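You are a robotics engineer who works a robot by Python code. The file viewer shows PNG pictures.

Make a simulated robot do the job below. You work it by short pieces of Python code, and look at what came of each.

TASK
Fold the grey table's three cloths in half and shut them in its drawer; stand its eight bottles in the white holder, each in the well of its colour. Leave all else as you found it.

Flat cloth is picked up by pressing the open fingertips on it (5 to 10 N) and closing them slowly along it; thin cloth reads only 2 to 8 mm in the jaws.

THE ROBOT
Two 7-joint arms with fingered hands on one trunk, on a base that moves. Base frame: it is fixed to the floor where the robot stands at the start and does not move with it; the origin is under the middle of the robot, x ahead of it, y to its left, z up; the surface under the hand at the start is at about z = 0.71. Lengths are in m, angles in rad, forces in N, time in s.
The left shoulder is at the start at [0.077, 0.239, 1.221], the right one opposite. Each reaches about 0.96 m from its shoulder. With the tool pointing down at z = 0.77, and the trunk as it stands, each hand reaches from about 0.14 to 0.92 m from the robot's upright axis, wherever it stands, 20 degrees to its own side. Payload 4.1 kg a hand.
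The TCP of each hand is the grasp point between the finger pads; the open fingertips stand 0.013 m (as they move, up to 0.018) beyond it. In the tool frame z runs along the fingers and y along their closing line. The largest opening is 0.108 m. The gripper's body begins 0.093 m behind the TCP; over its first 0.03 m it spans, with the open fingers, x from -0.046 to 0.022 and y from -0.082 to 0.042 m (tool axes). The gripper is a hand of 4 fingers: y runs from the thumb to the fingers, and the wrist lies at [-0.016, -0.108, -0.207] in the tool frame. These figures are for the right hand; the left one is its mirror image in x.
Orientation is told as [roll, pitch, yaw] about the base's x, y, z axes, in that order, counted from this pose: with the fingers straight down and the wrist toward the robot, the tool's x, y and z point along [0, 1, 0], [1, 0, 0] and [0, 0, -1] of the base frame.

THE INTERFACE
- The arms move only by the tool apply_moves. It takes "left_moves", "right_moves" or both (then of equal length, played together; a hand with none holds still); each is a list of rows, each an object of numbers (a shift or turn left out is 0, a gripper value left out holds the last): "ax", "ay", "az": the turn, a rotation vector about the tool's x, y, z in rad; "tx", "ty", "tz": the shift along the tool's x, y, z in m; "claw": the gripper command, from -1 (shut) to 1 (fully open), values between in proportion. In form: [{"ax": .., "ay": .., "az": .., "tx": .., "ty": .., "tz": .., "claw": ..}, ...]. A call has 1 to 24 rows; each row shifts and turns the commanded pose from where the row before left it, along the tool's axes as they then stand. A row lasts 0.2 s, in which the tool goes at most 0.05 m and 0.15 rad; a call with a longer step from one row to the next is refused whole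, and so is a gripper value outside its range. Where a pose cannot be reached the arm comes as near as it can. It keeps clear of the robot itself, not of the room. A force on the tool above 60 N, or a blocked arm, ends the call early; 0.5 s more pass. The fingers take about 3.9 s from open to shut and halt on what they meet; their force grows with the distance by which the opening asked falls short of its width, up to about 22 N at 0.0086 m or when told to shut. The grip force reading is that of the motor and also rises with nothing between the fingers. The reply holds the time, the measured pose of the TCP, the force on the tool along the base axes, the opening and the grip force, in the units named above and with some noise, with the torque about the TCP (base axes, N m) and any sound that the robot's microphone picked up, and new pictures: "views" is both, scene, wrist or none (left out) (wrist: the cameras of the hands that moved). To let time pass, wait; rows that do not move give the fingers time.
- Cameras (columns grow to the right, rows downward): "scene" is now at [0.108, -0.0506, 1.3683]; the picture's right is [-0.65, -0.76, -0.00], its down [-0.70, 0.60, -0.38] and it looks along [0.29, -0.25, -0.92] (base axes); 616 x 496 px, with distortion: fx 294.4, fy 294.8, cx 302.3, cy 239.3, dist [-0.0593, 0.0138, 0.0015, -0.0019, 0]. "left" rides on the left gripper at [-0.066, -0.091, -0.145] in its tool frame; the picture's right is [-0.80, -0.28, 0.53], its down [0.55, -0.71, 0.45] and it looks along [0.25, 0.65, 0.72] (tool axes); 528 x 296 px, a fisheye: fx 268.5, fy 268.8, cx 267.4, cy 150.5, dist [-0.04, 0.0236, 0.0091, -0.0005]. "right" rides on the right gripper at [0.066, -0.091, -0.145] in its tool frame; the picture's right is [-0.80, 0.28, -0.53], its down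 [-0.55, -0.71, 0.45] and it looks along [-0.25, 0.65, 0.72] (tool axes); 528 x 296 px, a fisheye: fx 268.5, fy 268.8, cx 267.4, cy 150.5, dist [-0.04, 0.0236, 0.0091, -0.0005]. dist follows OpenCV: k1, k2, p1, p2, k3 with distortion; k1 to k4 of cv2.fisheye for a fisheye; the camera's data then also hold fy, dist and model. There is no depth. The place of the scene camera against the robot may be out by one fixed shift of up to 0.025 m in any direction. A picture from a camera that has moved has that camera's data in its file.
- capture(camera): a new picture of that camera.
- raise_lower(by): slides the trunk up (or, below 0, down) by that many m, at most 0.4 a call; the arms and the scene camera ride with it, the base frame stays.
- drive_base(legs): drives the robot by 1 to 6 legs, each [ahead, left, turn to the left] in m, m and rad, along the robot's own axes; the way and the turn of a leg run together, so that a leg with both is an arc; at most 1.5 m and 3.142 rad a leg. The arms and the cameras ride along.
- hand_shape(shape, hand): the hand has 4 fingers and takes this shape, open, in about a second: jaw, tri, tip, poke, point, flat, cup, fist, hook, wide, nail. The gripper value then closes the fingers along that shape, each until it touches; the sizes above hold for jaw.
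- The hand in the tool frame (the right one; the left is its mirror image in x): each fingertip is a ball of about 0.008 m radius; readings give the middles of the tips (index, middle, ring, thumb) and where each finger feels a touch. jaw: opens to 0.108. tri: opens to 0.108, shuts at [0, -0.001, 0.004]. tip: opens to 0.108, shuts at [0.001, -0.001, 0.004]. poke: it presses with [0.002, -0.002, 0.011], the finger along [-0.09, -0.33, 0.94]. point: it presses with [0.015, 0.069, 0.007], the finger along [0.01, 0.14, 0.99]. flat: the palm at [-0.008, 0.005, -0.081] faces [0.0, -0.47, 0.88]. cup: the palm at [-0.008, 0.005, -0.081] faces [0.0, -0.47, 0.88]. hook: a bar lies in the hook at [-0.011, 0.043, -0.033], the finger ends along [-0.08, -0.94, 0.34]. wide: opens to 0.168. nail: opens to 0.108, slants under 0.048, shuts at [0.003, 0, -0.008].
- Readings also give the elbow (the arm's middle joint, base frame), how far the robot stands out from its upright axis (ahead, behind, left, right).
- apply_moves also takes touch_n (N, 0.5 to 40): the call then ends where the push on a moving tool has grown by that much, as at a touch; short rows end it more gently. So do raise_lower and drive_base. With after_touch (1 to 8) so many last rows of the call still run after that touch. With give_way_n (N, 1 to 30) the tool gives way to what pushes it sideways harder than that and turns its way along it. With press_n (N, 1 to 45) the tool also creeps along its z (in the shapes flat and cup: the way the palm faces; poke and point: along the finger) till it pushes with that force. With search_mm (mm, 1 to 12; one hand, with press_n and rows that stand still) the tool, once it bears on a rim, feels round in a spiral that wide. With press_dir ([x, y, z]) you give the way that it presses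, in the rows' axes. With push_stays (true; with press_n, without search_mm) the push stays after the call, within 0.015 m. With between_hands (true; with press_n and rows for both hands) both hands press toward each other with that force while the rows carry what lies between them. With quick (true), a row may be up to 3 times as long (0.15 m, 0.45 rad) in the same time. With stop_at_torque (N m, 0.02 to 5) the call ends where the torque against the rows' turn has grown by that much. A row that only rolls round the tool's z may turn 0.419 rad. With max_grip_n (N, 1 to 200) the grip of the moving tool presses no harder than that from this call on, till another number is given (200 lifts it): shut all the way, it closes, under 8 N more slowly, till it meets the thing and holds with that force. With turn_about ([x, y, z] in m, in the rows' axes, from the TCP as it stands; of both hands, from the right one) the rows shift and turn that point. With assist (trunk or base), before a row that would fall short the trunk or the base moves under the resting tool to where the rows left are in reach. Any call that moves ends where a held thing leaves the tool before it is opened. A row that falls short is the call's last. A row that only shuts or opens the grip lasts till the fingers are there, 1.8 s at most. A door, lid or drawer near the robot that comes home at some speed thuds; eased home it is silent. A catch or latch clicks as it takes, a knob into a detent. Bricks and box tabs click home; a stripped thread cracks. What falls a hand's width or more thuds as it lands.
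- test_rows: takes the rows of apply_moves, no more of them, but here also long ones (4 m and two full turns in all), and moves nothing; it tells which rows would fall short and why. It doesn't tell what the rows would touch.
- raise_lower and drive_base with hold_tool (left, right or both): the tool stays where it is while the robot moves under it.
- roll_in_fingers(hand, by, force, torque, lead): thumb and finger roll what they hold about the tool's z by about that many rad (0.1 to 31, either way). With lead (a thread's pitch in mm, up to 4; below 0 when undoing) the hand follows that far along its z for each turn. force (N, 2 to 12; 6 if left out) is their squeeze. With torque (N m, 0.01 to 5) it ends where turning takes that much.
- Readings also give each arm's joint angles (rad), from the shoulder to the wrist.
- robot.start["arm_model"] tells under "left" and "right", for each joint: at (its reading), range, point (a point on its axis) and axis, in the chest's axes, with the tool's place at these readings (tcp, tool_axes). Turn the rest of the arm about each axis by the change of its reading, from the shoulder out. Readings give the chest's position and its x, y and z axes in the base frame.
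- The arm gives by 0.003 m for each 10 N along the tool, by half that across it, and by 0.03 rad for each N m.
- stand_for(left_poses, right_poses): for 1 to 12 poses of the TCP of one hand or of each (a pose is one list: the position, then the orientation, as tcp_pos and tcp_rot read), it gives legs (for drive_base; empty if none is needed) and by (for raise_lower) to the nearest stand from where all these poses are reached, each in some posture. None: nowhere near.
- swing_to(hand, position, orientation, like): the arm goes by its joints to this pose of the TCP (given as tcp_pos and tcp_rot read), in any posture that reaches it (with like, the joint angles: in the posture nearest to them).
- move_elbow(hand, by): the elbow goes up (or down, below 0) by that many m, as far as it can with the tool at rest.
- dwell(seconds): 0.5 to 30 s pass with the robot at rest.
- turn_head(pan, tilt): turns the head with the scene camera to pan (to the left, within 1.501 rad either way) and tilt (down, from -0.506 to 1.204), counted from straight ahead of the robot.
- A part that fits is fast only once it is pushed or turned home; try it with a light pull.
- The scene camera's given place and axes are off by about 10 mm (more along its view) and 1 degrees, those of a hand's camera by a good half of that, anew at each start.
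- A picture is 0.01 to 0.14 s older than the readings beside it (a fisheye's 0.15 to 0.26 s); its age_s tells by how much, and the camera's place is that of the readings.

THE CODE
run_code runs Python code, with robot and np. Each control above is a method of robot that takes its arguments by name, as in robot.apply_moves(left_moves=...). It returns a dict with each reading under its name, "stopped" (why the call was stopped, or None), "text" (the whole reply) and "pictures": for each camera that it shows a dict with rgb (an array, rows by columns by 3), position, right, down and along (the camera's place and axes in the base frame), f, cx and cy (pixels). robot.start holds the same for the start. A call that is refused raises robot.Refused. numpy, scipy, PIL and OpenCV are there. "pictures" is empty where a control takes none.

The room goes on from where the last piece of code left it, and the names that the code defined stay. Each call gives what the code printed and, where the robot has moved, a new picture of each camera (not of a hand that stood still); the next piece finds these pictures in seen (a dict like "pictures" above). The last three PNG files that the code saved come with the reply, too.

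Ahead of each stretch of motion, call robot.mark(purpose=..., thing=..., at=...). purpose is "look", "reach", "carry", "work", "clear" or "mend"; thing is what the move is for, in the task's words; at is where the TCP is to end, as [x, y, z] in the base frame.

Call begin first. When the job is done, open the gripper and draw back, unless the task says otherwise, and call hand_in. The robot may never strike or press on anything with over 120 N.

Request:
begin()

```text
The code runs in /workdir/runs/start0.
t: 0.0
left_tcp_pos: [0.4829, -0.066, 0.838]
left_tcp_rot: [0.002, 0.0, 0.0]
left_ft_force: [0.0, 0.0, 0.0]
left_moment: [0.0, 0.0, 0.0]
left_gripper_width: 0.1076
left_finger_force: 0.1
left_shape: jaw
left_fingertips: [[-0.0088, 0.0606, 0.0039], [0.0105, 0.0613, 0.0044], [0.0279, 0.0626, -0.0005], [0.0079, -0.0613, 0.0017]]
left_joint angles: [0.307, -0.089, -0.918, 1.915, -0.367, -1.785, 0.888]
left_elbow: [0.199, 0.173, 0.863]
right_tcp_pos: [0.3677, -0.4317, 0.7901]
right_tcp_rot: [0.004, 0.002, -0.004]
right_ft_force: [0.0, 0.0, 0.0]
right_moment: [0.0, 0.0, 0.0]
right_gripper_width: 0.1079
right_finger_force: 0.0
right_shape: jaw
right_fingertips: [[0.0087, 0.0604, 0.0038], [-0.0104, 0.0624, 0.0046], [-0.0282, 0.0618, -0.0006], [-0.007, -0.0612, 0.0022]]
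right_joint angles: [-0.524, 0.934, -0.119, 2.349, 0.363, -0.969, 0.641]
right_elbow: [-0.069, -0.536, 1.017]
trunk travel left (down, up): [-0.727, 0.213]
robot x, y, heading: [-0.0008, -0.0011, 0.001]
stands out: [0.56, 0.29, 0.3, 0.62]
chest position: [0.002, -0.0025, 1.2196]
chest axes: [[1.0, 0.0, -0.0017], [0.0, 1.0, 0.0021], [0.0017, -0.0021, 1.0]]
head pan, tilt: [-0.709, 1.173]
at 0 s; pictures: scene, right, left
```

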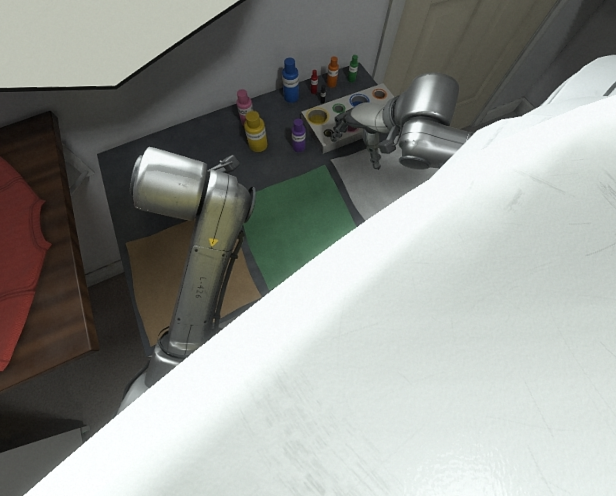

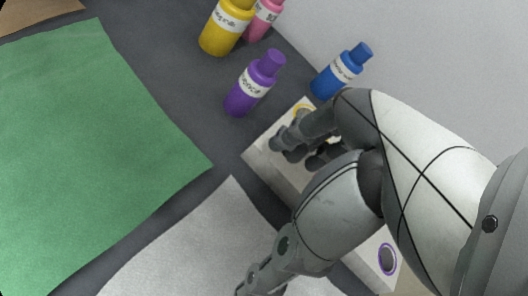

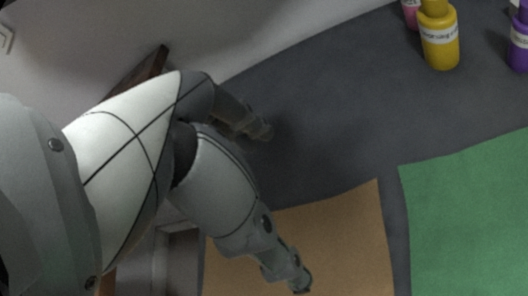

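```python
import json, os
print(robot.start.keys())
for k,v in robot.start.items():
    if k not in('pictures','text'): print(k, v)
for k,p in robot.start['pictures'].items():
    print(k,{a:(b if a!='rgb' else b.shape) for a,b in p.items()})
print([m for m in dir(robot) if not m.startswith('_')])
from PIL import Image
def save(p,name,scale=2,crop=None):
    im=Image.fromarray(np.asarray(p['rgb']).astype(np.uint8))
    if crop: im=im.crop(crop)
    im=im.resize((int(im.width*scale),int(im.height*scale)),Image.LANCZOS)
    im.save(name)
save(robot.start['pictures']['scene'],'a.png',4,(200,30,470,240))
print(os.getcwd())
```

```text
dict_keys(['stopped', 'text', 't', 'left_tcp_pos', 'left_tcp_rot', 'left_ft_force', 'left_moment', 'left_gripper_width', 'left_finger_force', 'left_shape', 'left_fingertips', 'left_joint angles', 'left_elbow', 'right_tcp_pos', 'right_tcp_rot', 'right_ft_force', 'right_moment', 'right_gripper_width', 'right_finger_force', 'right_shape', 'right_fingertips', 'right_joint angles', 'right_elbow', 'trunk travel left (down, up)', 'robot x, y, heading', 'stands out', 'chest position', 'chest axes', 'head pan, tilt', 'pictures', 'arm_model'])
stopped None
t 0.0
left_tcp_pos [0.4829, -0.066, 0.838]
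left_tcp_rot [0.002, 0.0, 0.0]
left_ft_force [0.0, 0.0, 0.0]
left_moment [0.0, 0.0, 0.0]
left_gripper_width 0.1076
left_finger_force 0.1
left_shape jaw
left_fingertips [[-0.0088, 0.0606, 0.0039], [0.0105, 0.0613, 0.0044], [0.0279, 0.0626, -0.0005], [0.0079, -0.0613, 0.0017]]
left_joint angles [0.307, -0.089, -0.918, 1.915, -0.367, -1.785, 0.888]
left_elbow [0.199, 0.173, 0.863]
right_tcp_pos [0.3677, -0.4317, 0.7901]
right_tcp_rot [0.004, 0.002, -0.004]
right_ft_force [0.0, 0.0, 0.0]
right_moment [0.0, 0.0, 0.0]
right_gripper_width 0.1079
right_finger_force 0.0
right_shape jaw
right_fingertips [[0.0087, 0.0604, 0.0038], [-0.0104, 0.0624, 0.0046], [-0.0282, 0.0618, -0.0006], [-0.007, -0.0612, 0.0022]]
right_joint angles [-0.524, 0.934, -0.119, 2.349, 0.363, -0.969, 0.641]
right_elbow [-0.069, -0.536, 1.017]
trunk travel left (down, up) [-0.727, 0.213]
robot x, y, heading [-0.0008, -0.0011, 0.001]
stands out [0.56, 0.29, 0.3, 0.62]
chest position [0.002, -0.0025, 1.2196]
chest axes [[1.0, 0.0, -0.0017], [0.0, 1.0, 0.0021], [0.0017, -0.0021, 1.0]]
head pan, tilt [-0.709, 1.173]
arm_model {'left': {'at': [0.30735, -0.08988, -0.91874, 1.9148, -0.36652, -1.78477, 0.88872], 'range': [[-1.15192, 2.96706], [-0.40143, 2.56563], [-2.56563, 2.56563], [0.03491, 2.51327], [-2.86234, 2.86234], [-2.00713, 2.00713], [-3.00197, 3.00197]], 'point': [[0.068, 0.1682, 0.0001], [0.0745, 0.2415, 0.0009], [0.1069, 0.2295, -0.1087], [0.1976, 0.1749, -0.3569], [0.2495, 0.0829, -0.3253], [0.3713, -0.0457, -0.1728], [0.4046, -0.0458, -0.2167]], 'axis': [[0.0005, -0.956, -0.2935], [0.9527, -0.0888, 0.2907], [-0.2814, 0.1045, 0.9539], [-0.8271, -0.5304, -0.1858], [-0.3631, 0.7567, -0.5437], [-0.6185, -0.6322, -0.4668], [-0.6038, 0.0022, 0.7971]], 'slides': [False, False, False, False, False, False, False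], 'tcp': [0.4801, -0.0625, -0.3794], 'tool_axes': [[-0.0005, 1.0, -0.0031], [1.0, 0.0005, 0.0025], [0.0025, -0.0031, -1.0]]}, 'right': {'at': [-0.5243, 0.93375, -0.11798, 2.34921, 0.36373, -0.96848, 0.64001], 'range': [[-1.15192, 2.96706], [-0.40143, 2.56563], [-2.56563, 2.56563], [0.03491, 2.51327], [-2.86234, 2.86234], [-2.00713, 2.00713], [-3.00197, 3.00197]], 'point': [[0.068, -0.1631, 0.0008], [0.0571, -0.2358, 0.0037], [0.0108, -0.3246, -0.0527], [-0.071, -0.5342, -0.2017], [0.0302, -0.5015, -0.2308], [0.2565, -0.4441, -0.2194], [0.2897, -0.4442, -0.2632]], 'axis': [[-0.0005, -0.9547, 0.2975], [-0.8665, 0.1489, 0.4765], [-0.4026, -0.7729, -0.4904], [0.3952, -0.63, 0.6685], [0.8706, 0.4891, -0.0538], [0.4736, -0.8034, 0.3608], [0.6031, -0.0027, -0.7977]], 'slides': [False, False, False, False, False, False, False], 'tcp': [0.3651, -0.4284, -0.4261], 'tool_axes': [[0.0034, 1.0, -0.0008], [1.0, -0.0034, 0.0016], [0.0016, -0.0008, -1.0]]}}
scene {'position': array([ 0.108 , -0.0506,  1.3683]), 'right': array([-6.505e-01, -7.595e-01, -5.000e-04]), 'down': array([-0.701 ,  0.6006, -0.3846]), 'along': array([ 0.2924, -0.2498, -0.9231]), 'f': 294.4, 'cx': 302.3, 'cy': 239.3, 'fy': 294.8, 'dist': array([-0.0593,  0.0138,  0.0015, -0.0019,  0.    ]), 'model': 'radial', 'age_s': 0.117, 'rgb': (496, 616, 3)}
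right {'position': array([ 0.2766, -0.3664,  0.9342]), 'right': array([ 0.2808, -0.7999,  0.5304]), 'down': array([-0.7087, -0.5455, -0.4475]), 'along': array([ 0.6473, -0.2502, -0.72  ]), 'f': 268.5, 'cx': 267.4, 'cy': 150.5, 'fy': 268.8, 'dist': array([-0.04  ,  0.0236,  0.0091, -0.0005]), 'model': 'fisheye', 'age_s': 0.177, 'rgb': (296, 528, 3)}
left {'position': array([ 0.3923, -0.1323,  0.982 ]), 'right': array([-0.2834, -0.798 , -0.5318]), 'down': array([-0.7061,  0.5488, -0.4474]), 'along': array([ 0.6489,  0.2488, -0.719 ]), 'f': 268.5, 'cx': 267.4, 'cy': 150.5, 'fy': 268.8, 'dist': array([-0.04  ,  0.0236,  0.0091, -0.0005]), 'model': 'fisheye', 'age_s': 0.193, 'rgb': (296, 528, 3)}
['Refused', 'start']
/workdir/runs/start0
at 0 s; pictures: a.png
```

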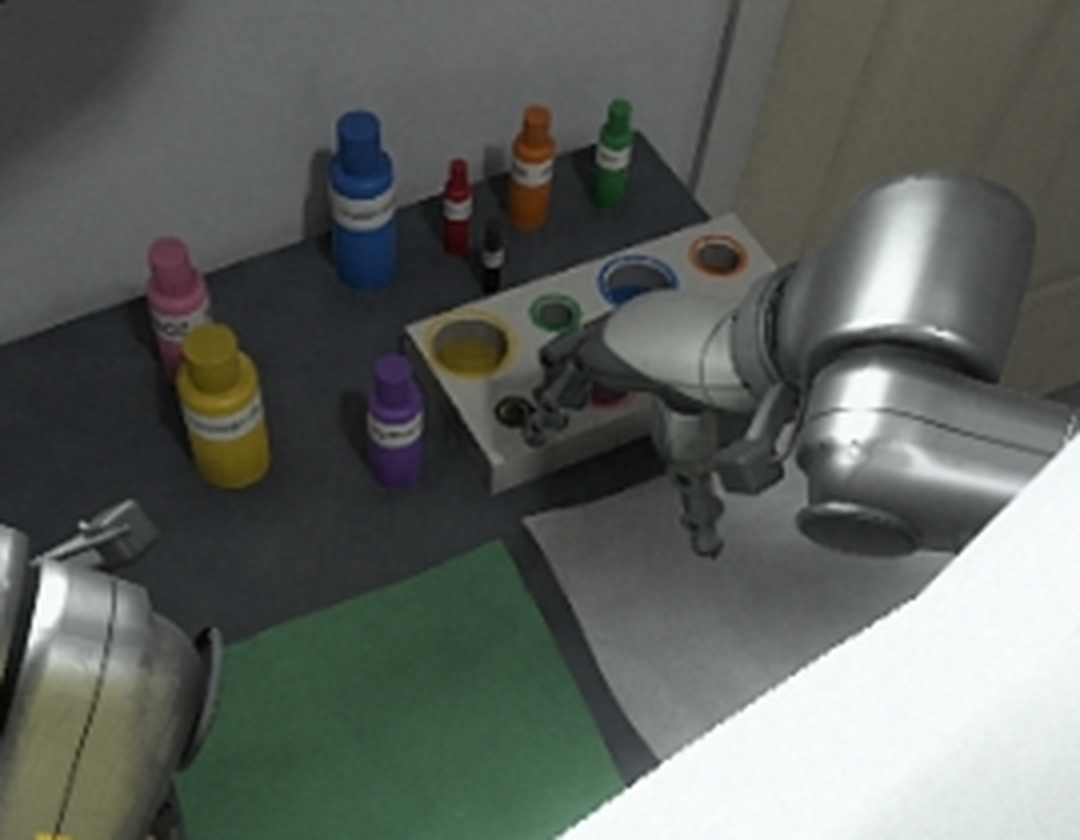

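```python
import cv2
from scipy.spatial.transform import Rotation as Rot
np.set_printoptions(precision=4,suppress=True,linewidth=160)
def Kof(p): return np.array([[p['f'],0,p['cx']],[0,p.get('fy',p['f']),p['cy']],[0,0,1.]])
def Rof(p): return np.array([p['right'],p['down'],p['along']]).T
def ray(p,u,v):
    pts=np.array([[[u,v]]],float)
    if p.get('model')=='fisheye':
        n=cv2.fisheye.undistortPoints(pts,Kof(p),np.array(p['dist'],float))
    else:
        n=cv2.undistortPointsIter(pts,Kof(p),np.array(p['dist'],float),None,None,(cv2.TERM_CRITERIA_COUNT|cv2.TERM_CRITERIA_EPS,50,1e-9))
    d=Rof(p)@np.array([n[0,0,0],n[0,0,1],1.]); return d/np.linalg.norm(d)
def onz(p,u,v,z):
    d=ray(p,u,v); o=np.array(p['position']); return o+d*(z-o[2])/d[2]
def proj(p,X):
    X=np.atleast_2d(np.array(X,float)); c=(X-np.array(p['position']))@Rof(p)
    if p.get('model')=='fisheye':
        r=np.hypot(c[:,0],c[:,1]); th=np.arctan2(r,c[:,2]); k=p['dist']
        td=th*(1+k[0]*th**2+k[1]*th**4+k[2]*th**6+k[3]*th**8)
        s=td/np.maximum(r,1e-9)
        return np.c_[p['f']*c[:,0]*s+p['cx'],p['fy']*c[:,1]*s+p['cy']]
    uv,_=cv2.projectPoints(c.reshape(-1,1,3),np.zeros(3),np.zeros(3),Kof(p),np.array(p['dist'],float))
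    return uv.reshape(-1,2)
def tri(obs):
    A=np.zeros((3,3));b=np.zeros(3)
    for p,u,v in obs:
        d=ray(p,u,v);M=np.eye(3)-np.outer(d,d);A+=M;b+=M@np.array(p['position'])
    X=np.linalg.solve(A,b)
    return X,[np.round(proj(p,X)[0]-[u,v],1) for p,u,v in obs]
def ortho(p,z,xr,yr,res=0.001,grid=0.05,name=None):
    # top view: up = +x, left = +y
    xs=np.arange(xr[1],xr[0],-res); ys=np.arange(yr[1],yr[0],-res)
    XX,YY=np.meshgrid(xs,ys,indexing='ij')
    P=np.c_[XX.ravel(),YY.ravel(),np.full(XX.size,z)]
    uv=proj(p,P).astype(np.float32)
    c=(P-np.array(p['position']))@Rof(p)
    uv[c[:,2]<0.02]=-10
    im=cv2.remap(np.asarray(p['rgb']).astype(np.uint8),uv[:,0].reshape(XX.shape),uv[:,1].reshape(XX.shape),cv2.INTER_CUBIC)
    im=np.ascontiguousarray(im)
    if grid:
        ov=im.copy()
        for x in np.arange(np.ceil(xr[0]/grid)*grid,xr[1],grid):
            r=int(round((xr[1]-x)/res)); cv2.line(ov,(0,r),(im.shape[1],r),(0,255,255),1)
        for y in np.arange(np.ceil(yr[0]/grid)*grid,yr[1],grid):
            c_=int(round((yr[1]-y)/res)); cv2.line(ov,(c_,0),(c_,im.shape[0]),(0,255,255),1)
        im=cv2.addWeighted(ov,0.25,im,0.75,0)
        for x in np.arange(np.ceil(xr[0]/grid)*grid,xr[1],grid):
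            r=int(round((xr[1]-x)/res)); cv2.putText(im,'%.2f'%x,(2,r-2),cv2.FONT_HERSHEY_SIMPLEX,0.4,(255,255,0),1)
        for y in np.arange(np.ceil(yr[0]/grid)*grid,yr[1],grid):
            c_=int(round((yr[1]-y)/res)); cv2.putText(im,'%.2f'%y,(c_-18,12),cv2.FONT_HERSHEY_SIMPLEX,0.4,(255,255,0),1)
    if name: Image.fromarray(im).save(name)
    return im
S0=robot.start['pictures']
ortho(S0['scene'],0.71,(0.0,0.9),(-0.85,0.5),res=0.00125,name='a.png');
print(tri([(S0['scene'],325,165.3),(S0['right'],213,166)]))
print(tri([(S0['scene'],331,160),(S0['right'],231,175)]))
print(tri([(S0['left'],398,166),(S0['right'],98,17)]))
print(tri([(S0['left'],377,179),(S0['right'],86,8)]))
```

```text
(array([ 0.4172, -0.3974,  0.7347]), [array([1.3, 4.2]), array([ 9. , -8.3])])
(array([ 0.4153, -0.4154,  0.7422]), [array([1.2, 4.5]), array([10. , -8.5])])
(array([ 0.5074, -0.1679,  0.7108]), [array([0.4, 3.8]), array([ 2.8, -1.4])])
(array([ 0.5091, -0.1408,  0.7104]), [array([0.3, 3.5]), array([ 2.5, -1.2])])
at 0 s; pictures: a.png
```

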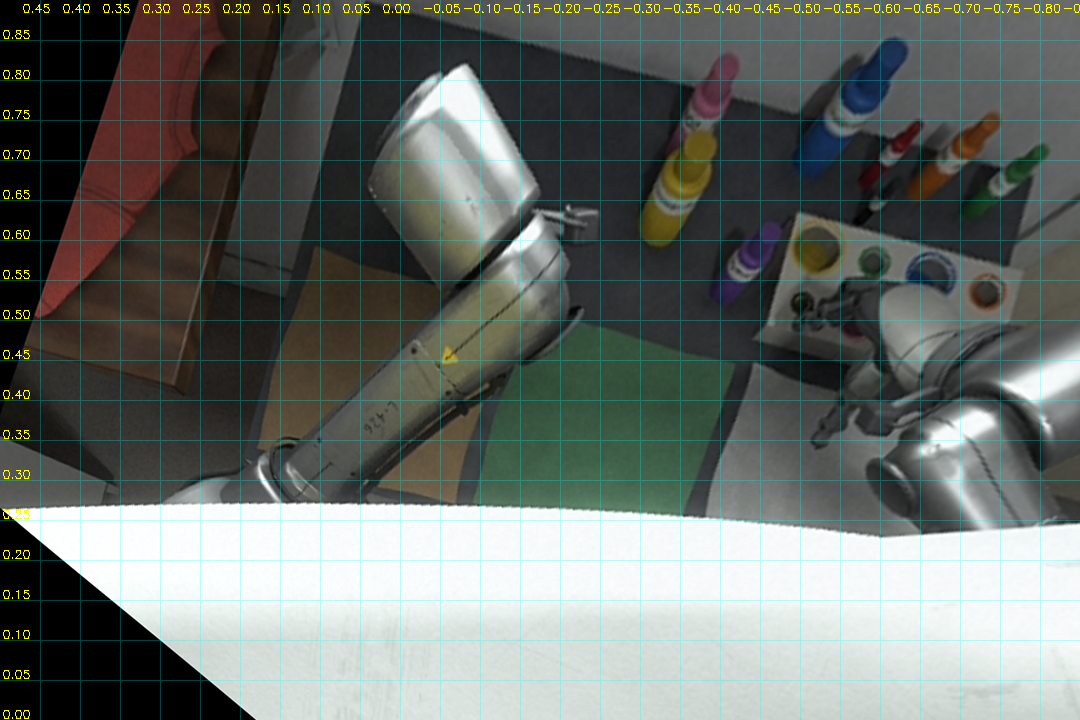

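```python
robot.mark(purpose="look",thing="grey table and its surroundings",at=[0.3677,-0.4317,0.7901])
r=robot.turn_head(pan=-1.45,tilt=0.9); H1=r['pictures']['scene']; save(H1,'a.png',1.6)
r=robot.turn_head(pan=-0.25,tilt=0.8); H2=r['pictures']['scene']; save(H2,'b.png',1.6)
r=robot.turn_head(pan=1.45,tilt=0.9); H3=r['pictures']['scene']; save(H3,'c.png',1.6)
print(r['text'])
```

```text
t: 5.4
left_tcp_pos: [0.483, -0.0662, 0.8381]
left_tcp_rot: [0.002, 0.002, 0.0]
left_ft_force: [0.1, 0.2, -0.5]
left_moment: [-0.05, -0.01, -0.02]
left_gripper_width: 0.1076
left_finger_force: 0.0
left_shape: jaw
left_fingertips: [[-0.0088, 0.0606, 0.0039], [0.0105, 0.0613, 0.0044], [0.0279, 0.0626, -0.0005], [0.0079, -0.0613, 0.0017]]
left_joint angles: [0.309, -0.091, -0.918, 1.913, -0.367, -1.787, 0.888]
left_elbow: [0.199, 0.173, 0.863]
right_tcp_pos: [0.3678, -0.4319, 0.79]
right_tcp_rot: [0.005, 0.004, -0.004]
right_ft_force: [0.2, -0.3, -0.2]
right_moment: [0.05, -0.03, 0.02]
right_gripper_width: 0.1079
right_finger_force: 0.1
right_shape: jaw
right_fingertips: [[0.0087, 0.0604, 0.0038], [-0.0104, 0.0624, 0.0046], [-0.0282, 0.0618, -0.0006], [-0.007, -0.0612, 0.0022]]
right_joint angles: [-0.524, 0.935, -0.117, 2.347, 0.367, -0.969, 0.641]
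right_elbow: [-0.069, -0.537, 1.017]
trunk travel left (down, up): [-0.727, 0.213]
robot x, y, heading: [-0.0008, -0.0011, 0.001]
stands out: [0.56, 0.29, 0.3, 0.62]
chest position: [0.002, -0.0025, 1.2196]
chest axes: [[1.0, 0.0, -0.0016], [0.0, 1.0, 0.002], [0.0016, -0.002, 1.0]]
head pan, tilt: [1.449, 0.901]
at 5 s; pictures: scene, a.png, b.png, c.png
```

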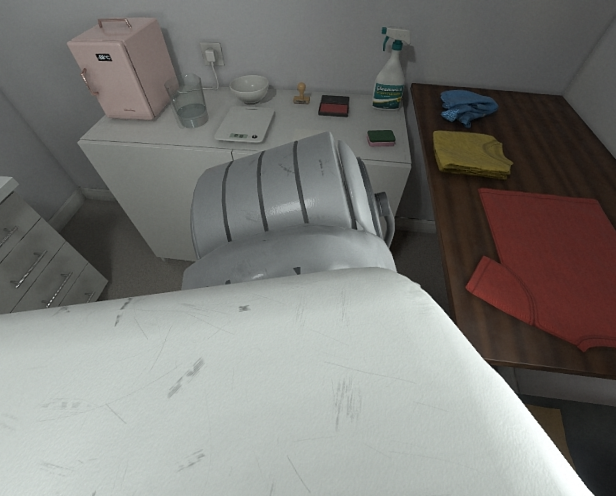

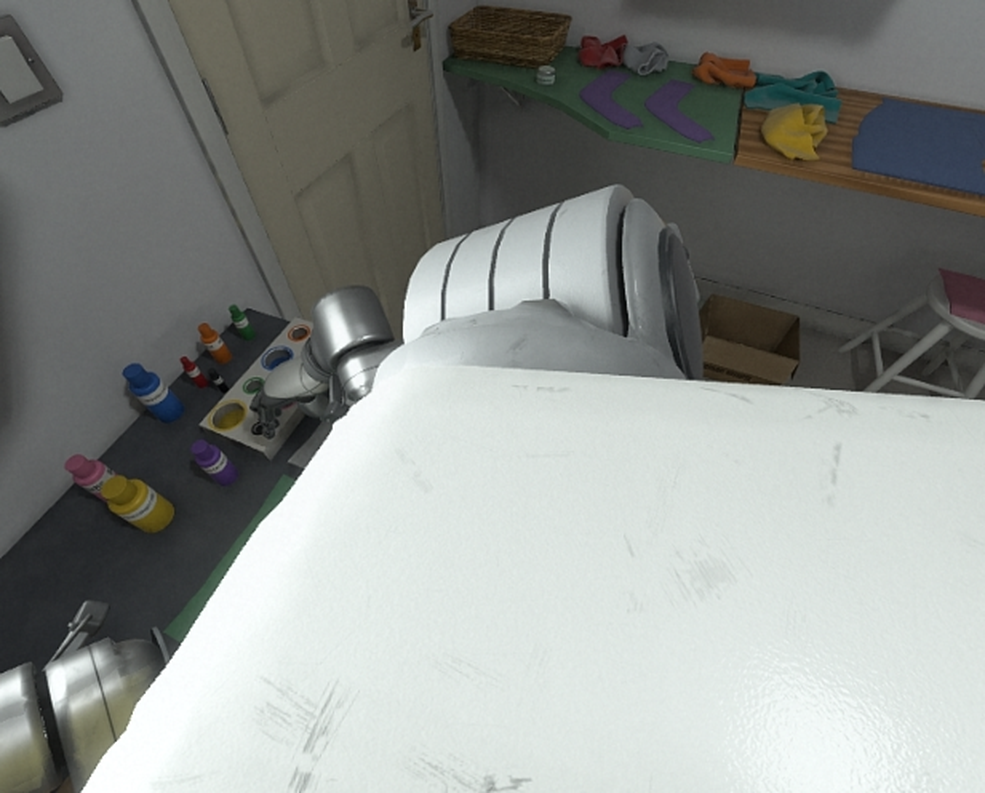

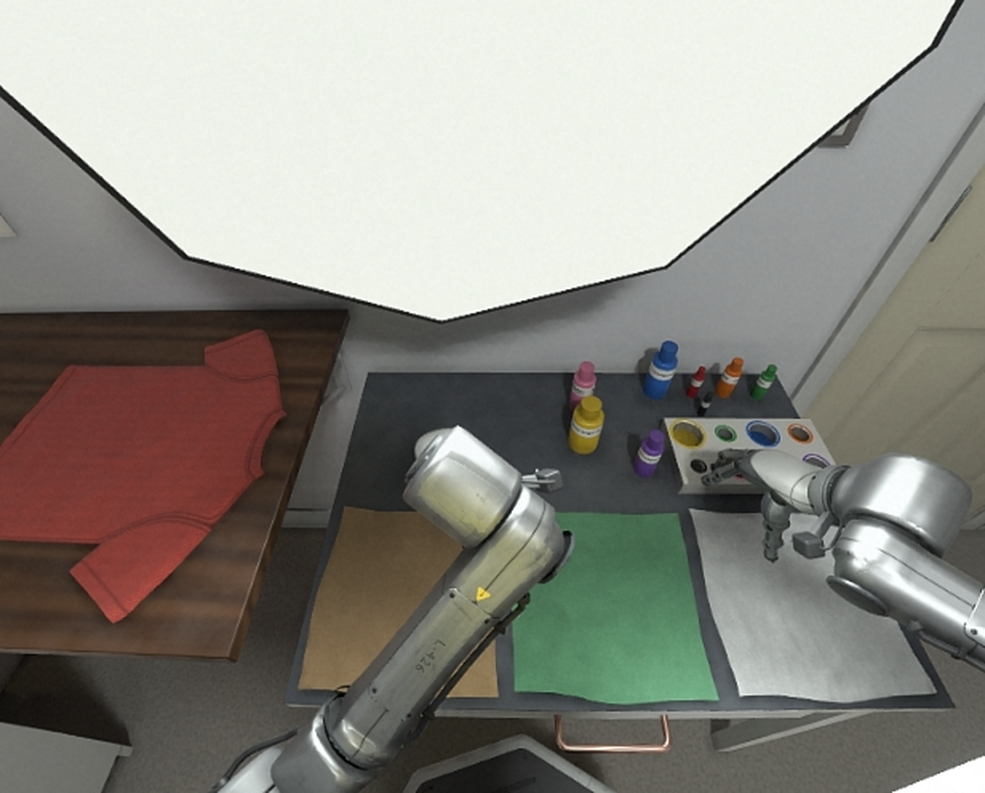

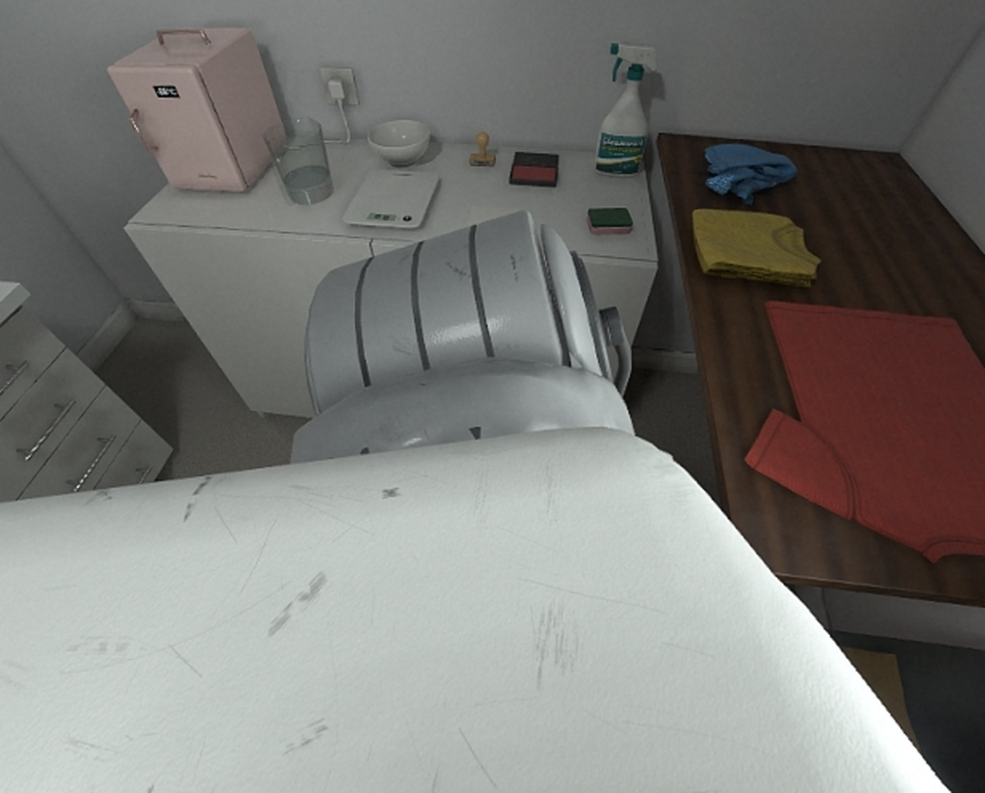

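```python
for h in (S0['scene'],H1,H2,H3): print(h['position'],h['along'])
ortho(H2,0.71,(-0.05,0.95),(-0.95,0.4),res=0.00125,name='a.png');
save(H2,'b.png',5,(340,200,540,330))
save(H2,'c.png',4,(200,400,500,496))
s=1.6
for nm,(u,v) in dict(BL=(367,372),BR=(779,374),FL=(286,703),FR=(954,709)).items():
    print(nm,onz(H2,u/s,v/s,0.71))
print(tri([(S0['scene'],118,87),(H2,441/s,321/s)]))
```

```text
[ 0.108  -0.0506  1.3683] [ 0.2924 -0.2498 -0.9231]
[ 0.0644 -0.1025  1.392 ] [ 0.0736 -0.6137 -0.7861]
[ 0.1575 -0.0297  1.4026] [ 0.6736 -0.1705 -0.7192]
[0.0645 0.0968 1.3925] [ 0.0739  0.6175 -0.7831]
BL [0.8978 0.0353 0.71  ]
BR [ 0.6757 -0.8119  0.71  ]
FL [0.3263 0.1845 0.71  ]
FR [ 0.1   -0.634  0.71 ]
(array([ 0.6228, -0.0905,  1.0306]), [array([ 0.6, -1.1]), array([-0.9,  0.6])])
at 5 s; pictures: a.png, b.png, c.png
```

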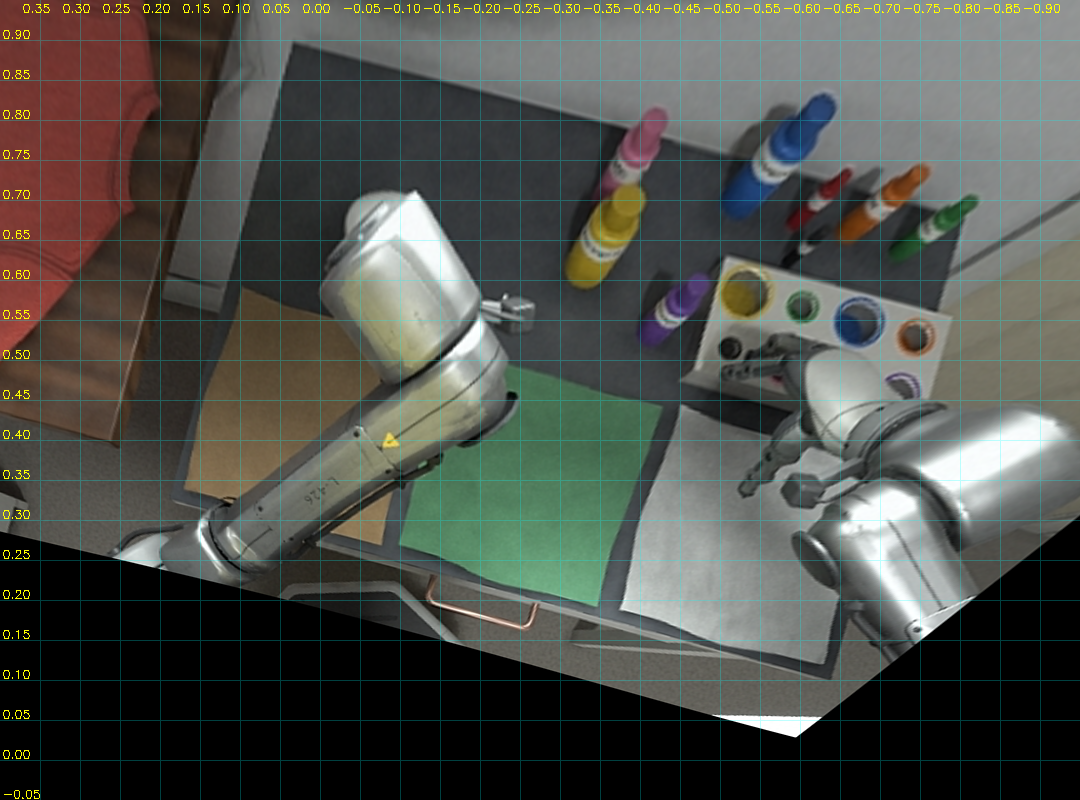

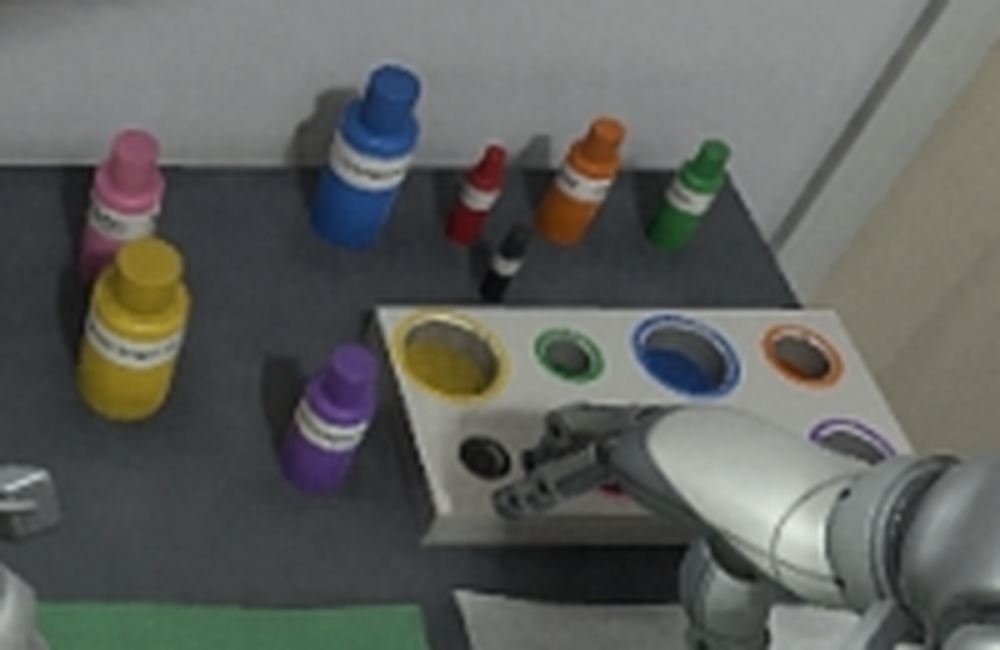

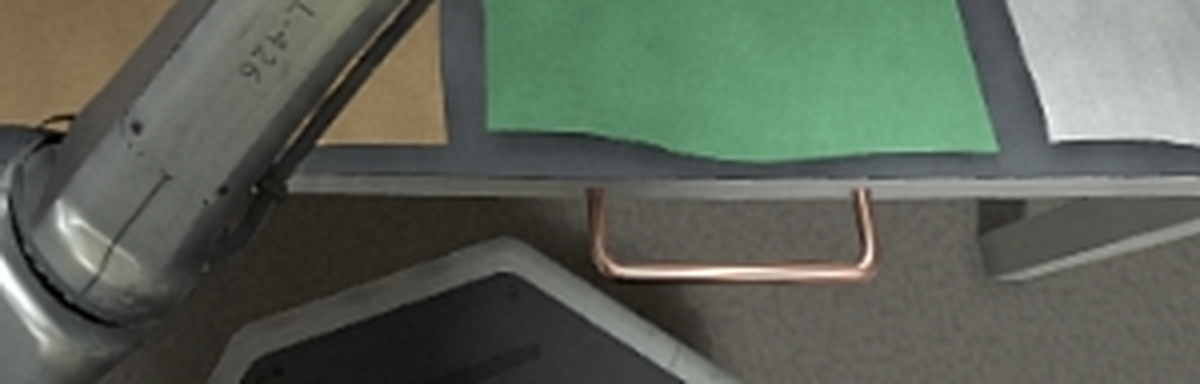

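```python
for z in (1.03,1.15,1.25):
    print(z,[np.round(onz(H2,u/s,v/s,z)[:2],3) for u,v in [(0,88),(187,257),(441,321),(668,266),(936,45)]])
robot.mark(purpose="look",thing="lamp above the grey table",at=[0.3677,-0.4317,0.7901])
r=robot.turn_head(pan=0.35,tilt=0.35); H4=r['pictures']['scene']; save(H4,'a.png',1.6)
r=robot.turn_head(pan=-0.75,tilt=0.6); H5=r['pictures']['scene']; save(H5,'b.png',1.6)
print(H4['position'],H5['position'])
```

```text
1.03 [array([2.215, 1.087]), array([0.88 , 0.256]), array([ 0.625, -0.093]), array([ 0.671, -0.441]), array([ 2.073, -2.654])]
1.15 [array([1.552, 0.727]), array([0.648, 0.164]), array([ 0.474, -0.072]), array([ 0.506, -0.308]), array([ 1.456, -1.809])]
1.25 [array([1.   , 0.428]), array([0.454, 0.087]), array([ 0.349, -0.055]), array([ 0.368, -0.198]), array([ 0.942, -1.104])]
[0.1752 0.0421 1.4575] [ 0.1413 -0.0858  1.4256]
at 9 s; pictures: scene, a.png, b.png
```

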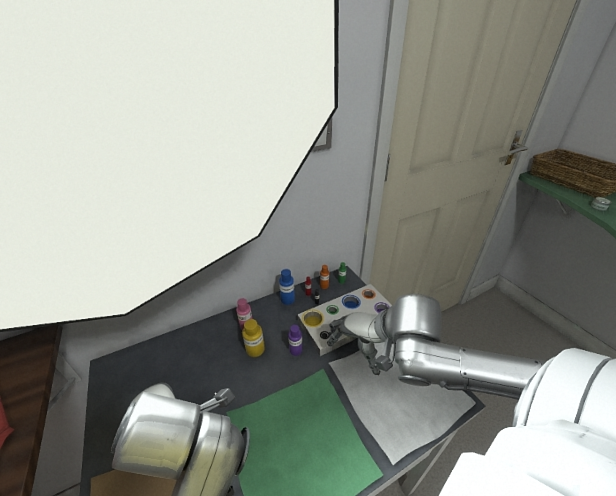

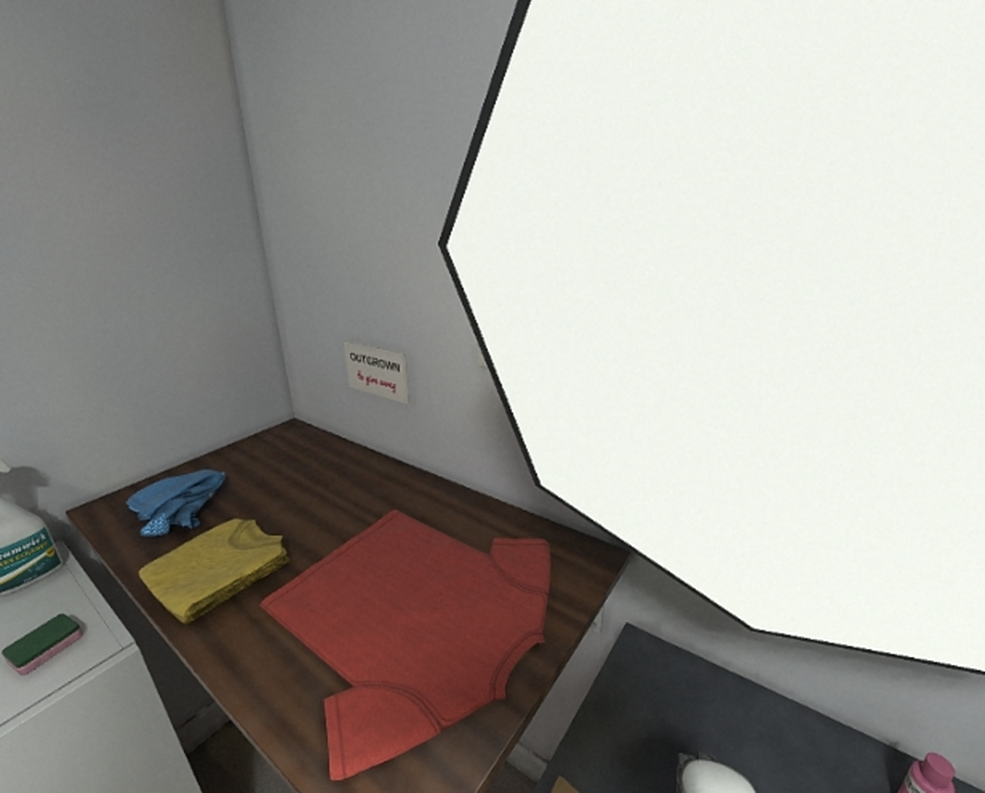

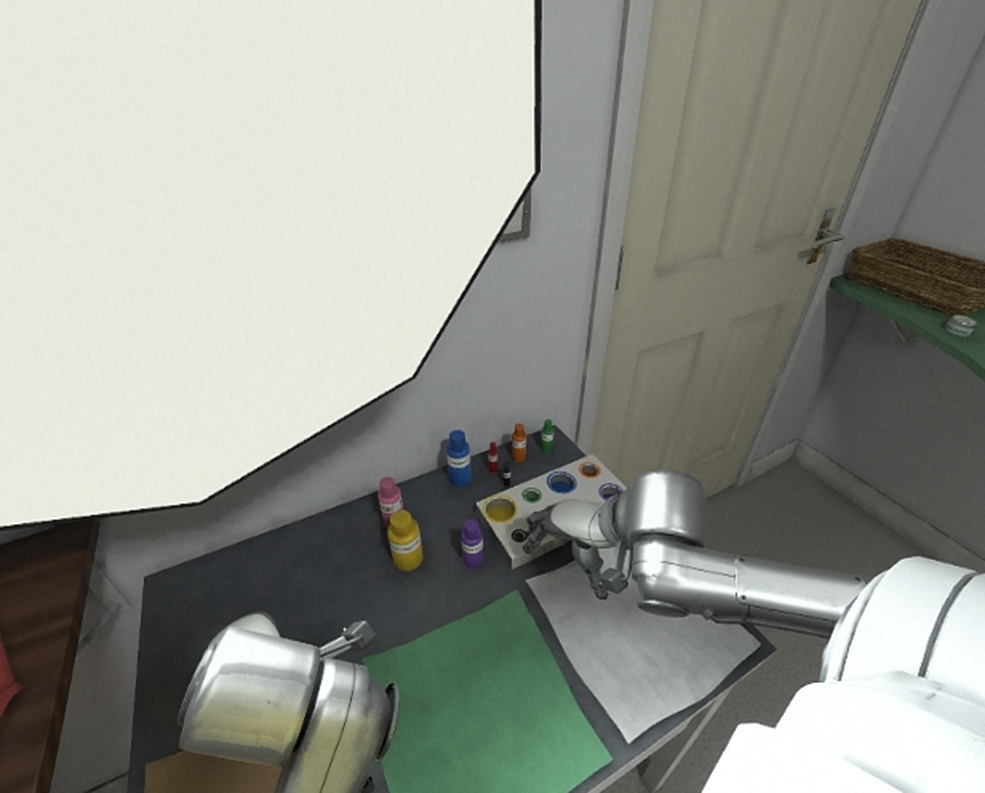

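```python
s=1.6
def T(*o): return tri([(p,(u+0.5)/s-0.5,(v+0.5)/s-0.5) for p,u,v in o])
print(T((H4,751,629),(H2,441,321),(H5,201,503)))
print(T((H4,538,486),(H2,187,257)))
print(T((H5,415,377),(H2,668,266)))
print(T((H5,538,172),(H2,936,45)))
print('BL',T((H4,627,624),(H2,367,372),(H5,145,577)))
print('BR',T((H2,779,374),(H5,560,427)))
print('FR',T((H2,954,709),(H5,775,650)))
print('pink top',T((H4,938,765),(H2,587,367),(H5,387,484)))
```

```text
(array([ 0.5993, -0.092 ,  1.0486]), [array([-2.2,  5.4]), array([1.7, 0.7]), array([-3. , -5.6])])
(array([0.5906, 0.1383, 1.1842]), [array([-1.8,  2.1]), array([ 1.1, -3. ])])
(array([ 0.5423, -0.3416,  1.1173]), [array([-2. , -2.1]), array([1.3, 2.8])])
(array([ 0.4779, -0.4715,  1.3375]), [array([-1.1, -1.8]), array([0.5, 2.8])])
BL (array([0.8334, 0.0234, 0.7686]), [array([-2.1,  4.9]), array([2.3, 0.2]), array([-4.1, -4.8])])
BR (array([ 0.6062, -0.7256,  0.7857]), [array([2.7, 3.2]), array([-3. , -1.9])])
FR (array([ 0.0933, -0.6413,  0.7012]), [array([2.7, 3.6]), array([-2.6, -2. ])])
pink top (array([ 0.668 , -0.3437,  0.847 ]), [array([-1.4,  6. ]), array([1.5, 0.7]), array([-2.5, -4.2])])
at 9 s; pictures: none, as the robot has not moved
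```

```python
from scipy.optimize import least_squares
views=[S0['scene'],H1,H2,H3,H4,H5]
sift=cv2.SIFT_create(contrastThreshold=0.015)
def feats(p):
    g=cv2.cvtColor(np.asarray(p['rgb']).astype(np.uint8),cv2.COLOR_RGB2GRAY)
    g=cv2.resize(g,None,fx=2,fy=2,interpolation=cv2.INTER_CUBIC)
    k,d=sift.detectAndCompute(g,None)
    return np.array([[(x.pt[0]+0.5)/2-0.5-0.125,(x.pt[1]+0.5)/2-0.5-0.125] for x in k]),d
F=[feats(p) for p in views]
def camrays(p,uv):
    pts=np.asarray(uv,float).reshape(-1,1,2)
    if p.get('model')=='fisheye': n=cv2.fisheye.undistortPoints(pts,Kof(p),np.array(p['dist'],float))
    else: n=cv2.undistortPointsIter(pts,Kof(p),np.array(p['dist'],float),None,None,(3,50,1e-9))
    d=np.c_[n.reshape(-1,2),np.ones(len(pts))]; return d/np.linalg.norm(d,axis=1,keepdims=True)
def match(Fa,Fb,ratio=0.75):
    m=cv2.BFMatcher().knnMatch(Fa[1],Fb[1],k=2)
    m=[a for a,b in m if a.distance<ratio*b.distance]
    return Fa[0][[a.queryIdx for a in m]],Fb[0][[a.trainIdx for a in m]]
def epi(pa,pb,da,db,w=np.zeros(3),t=np.zeros(3)):
    dR=Rot.from_rotvec(w).as_matrix()
    A=da@(Rof(pa)@dR).T;B=db@(Rof(pb)@dR).T
    b=(pb['position']+Rof(pb)@t)-(pa['position']+Rof(pa)@t); b=b/np.linalg.norm(b)
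    n1=np.cross(b,A);n2=np.cross(b,B)
    return np.sum(n1*B,1)/np.sqrt(np.sum(n1**2,1)+np.sum(n2**2,1))*294
M=[]
for i in range(6):
    for j in range(i+1,6):
        a,b=match(F[i],F[j])
        if len(a)<8: continue
        da,db=camrays(views[i],a),camrays(views[j],b)
        e=epi(views[i],views[j],da,db)
        ang=np.arccos(np.clip(np.sum((da@Rof(views[i]).T)*(db@Rof(views[j]).T),1),-1,1))
        ok=(abs(e)<12)&(ang<0.45)
        print(i,j,len(a),ok.sum(),np.round(np.median(e[ok]),2) if ok.any() else None)
        if ok.sum()>6: M.append((i,j,da[ok],db[ok]))
def res(x): return np.concatenate([epi(views[i],views[j],da,db,x[:3],x[3:]) for i,j,da,db in M]+[x[3:]/0.015*0.5])
o=least_squares(res,np.zeros(6),loss='cauchy',f_scale=0.5,x_scale=0.01)
print(o.x,np.median(abs(o.fun)), np.sqrt(np.diag(np.linalg.inv(o.jac.T@o.jac)))*0.3)
```

```text
0 1 176 119 -3.98
0 2 240 182 -2.06
0 3 66 7 -5.21
0 4 58 12 -5.54
0 5 181 132 -4.25
1 2 106 63 -4.6
1 3 52 1 11.98
1 4 44 1 -8.25
1 5 152 112 -3.27
2 3 108 22 -7.15
2 4 91 29 -4.15
2 5 265 206 -3.39
3 4 109 64 -7.09
3 5 49 0 None
4 5 51 11 -4.41
[-0.0141  0.0093  0.0308 -0.0036  0.0029  0.0004] 0.23509742816437815 [0.0004 0.0004 0.0002 0.0003 0.0015 0.0089]
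at 9 s; pictures: none, as the robot has not moved
```

```python
CAL={'scene':dict(w=o.x[:3].copy(),t=o.x[3:].copy(),s=np.zeros(3)),'left':dict(w=np.zeros(3),t=np.zeros(3),s=np.zeros(3)),'right':dict(w=np.zeros(3),t=np.zeros(3),s=np.zeros(3))}
def fix(p,cam='scene',c=None):
    c=c or CAL[cam]; R=Rof(p); R2=R@Rot.from_rotvec(c['w']).as_matrix()
    q=dict(p); q['position']=np.array(p['position'])+R@c['t']+c['s']; q['right'],q['down'],q['along']=R2.T
    return q
def T(*o): return tri([(fix(p),(u+0.5)/s-0.5,(v+0.5)/s-0.5) for p,u,v in o])
print(T((H4,751,629),(H2,441,321),(H5,201,503)))
print(T((H4,538,486),(H2,187,257)))
print(T((H5,415,377),(H2,668,266)))
print(T((H5,538,172),(H2,936,45)))
print('BL',T((H4,627,624),(H2,367,372),(H5,145,577)))
print('BR',T((H2,779,374),(H5,560,427)))
print('FR',T((H2,954,709),(H5,775,650)))
print('pink top',T((H4,938,765),(H2,587,367),(H5,387,484)))
for nm,(u,v) in dict(BL=(367,372),BR=(779,374),FL=(286,703),FR=(954,709)).items():
    print(nm,onz(fix(H2),u/s,v/s,0.71))
ims=[ortho(fix(h),0.71,(0.05,0.95),(-0.9,0.3),res=0.00125) for h in (H2,H5)]
Image.fromarray(ims[0]).save('a.png');Image.fromarray(ims[1]).save('b.png')
a=ortho(S0['right'],0.71,(0.05,0.95),(-0.9,0.3),res=0.00125); b=ortho(S0['left'],0.71,(0.05,0.95),(-0.9,0.3),res=0.00125)
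a[:,:int(0.55/0.00125)]=b[:,:int(0.55/0.00125)]
Image.fromarray(a).save('c.png')
```

```text
(array([ 0.5852, -0.09  ,  1.048 ]), [array([ 0.3, -0.5]), array([0.1, 0.7]), array([-0.4, -0.2])])
(array([0.5858, 0.1355, 1.1787]), [array([ 0.4, -0.4]), array([-0.2,  0.5])])
(array([ 0.5225, -0.3334,  1.1169]), [array([-0.3, -0.3]), array([0.1, 0.4])])
(array([ 0.4503, -0.4528,  1.3299]), [array([-0.2, -0.3]), array([0. , 0.5])])
BL (array([0.822 , 0.0237, 0.7665]), [array([-0. , -0.5]), array([0.7, 0.4]), array([-0.8,  0.3])])
BR (array([ 0.5808, -0.7117,  0.7763]), [array([0.7, 1.3]), array([-1. , -0.9])])
FR (array([ 0.0832, -0.5636,  0.7599]), [array([-0.2, -0.4]), array([0.3, 0.3])])
pink top (array([ 0.6377, -0.3299,  0.8529]), [array([ 0.4, -0.1]), array([-0.1,  0.5]), array([-0.2, -0.3])])
BL [0.8827 0.0298 0.71  ]
BR [ 0.6308 -0.7865  0.71  ]
FL [0.3248 0.1959 0.71  ]
FR [ 0.0765 -0.6054  0.71  ]
at 9 s; pictures: a.png, b.png, c.png
```

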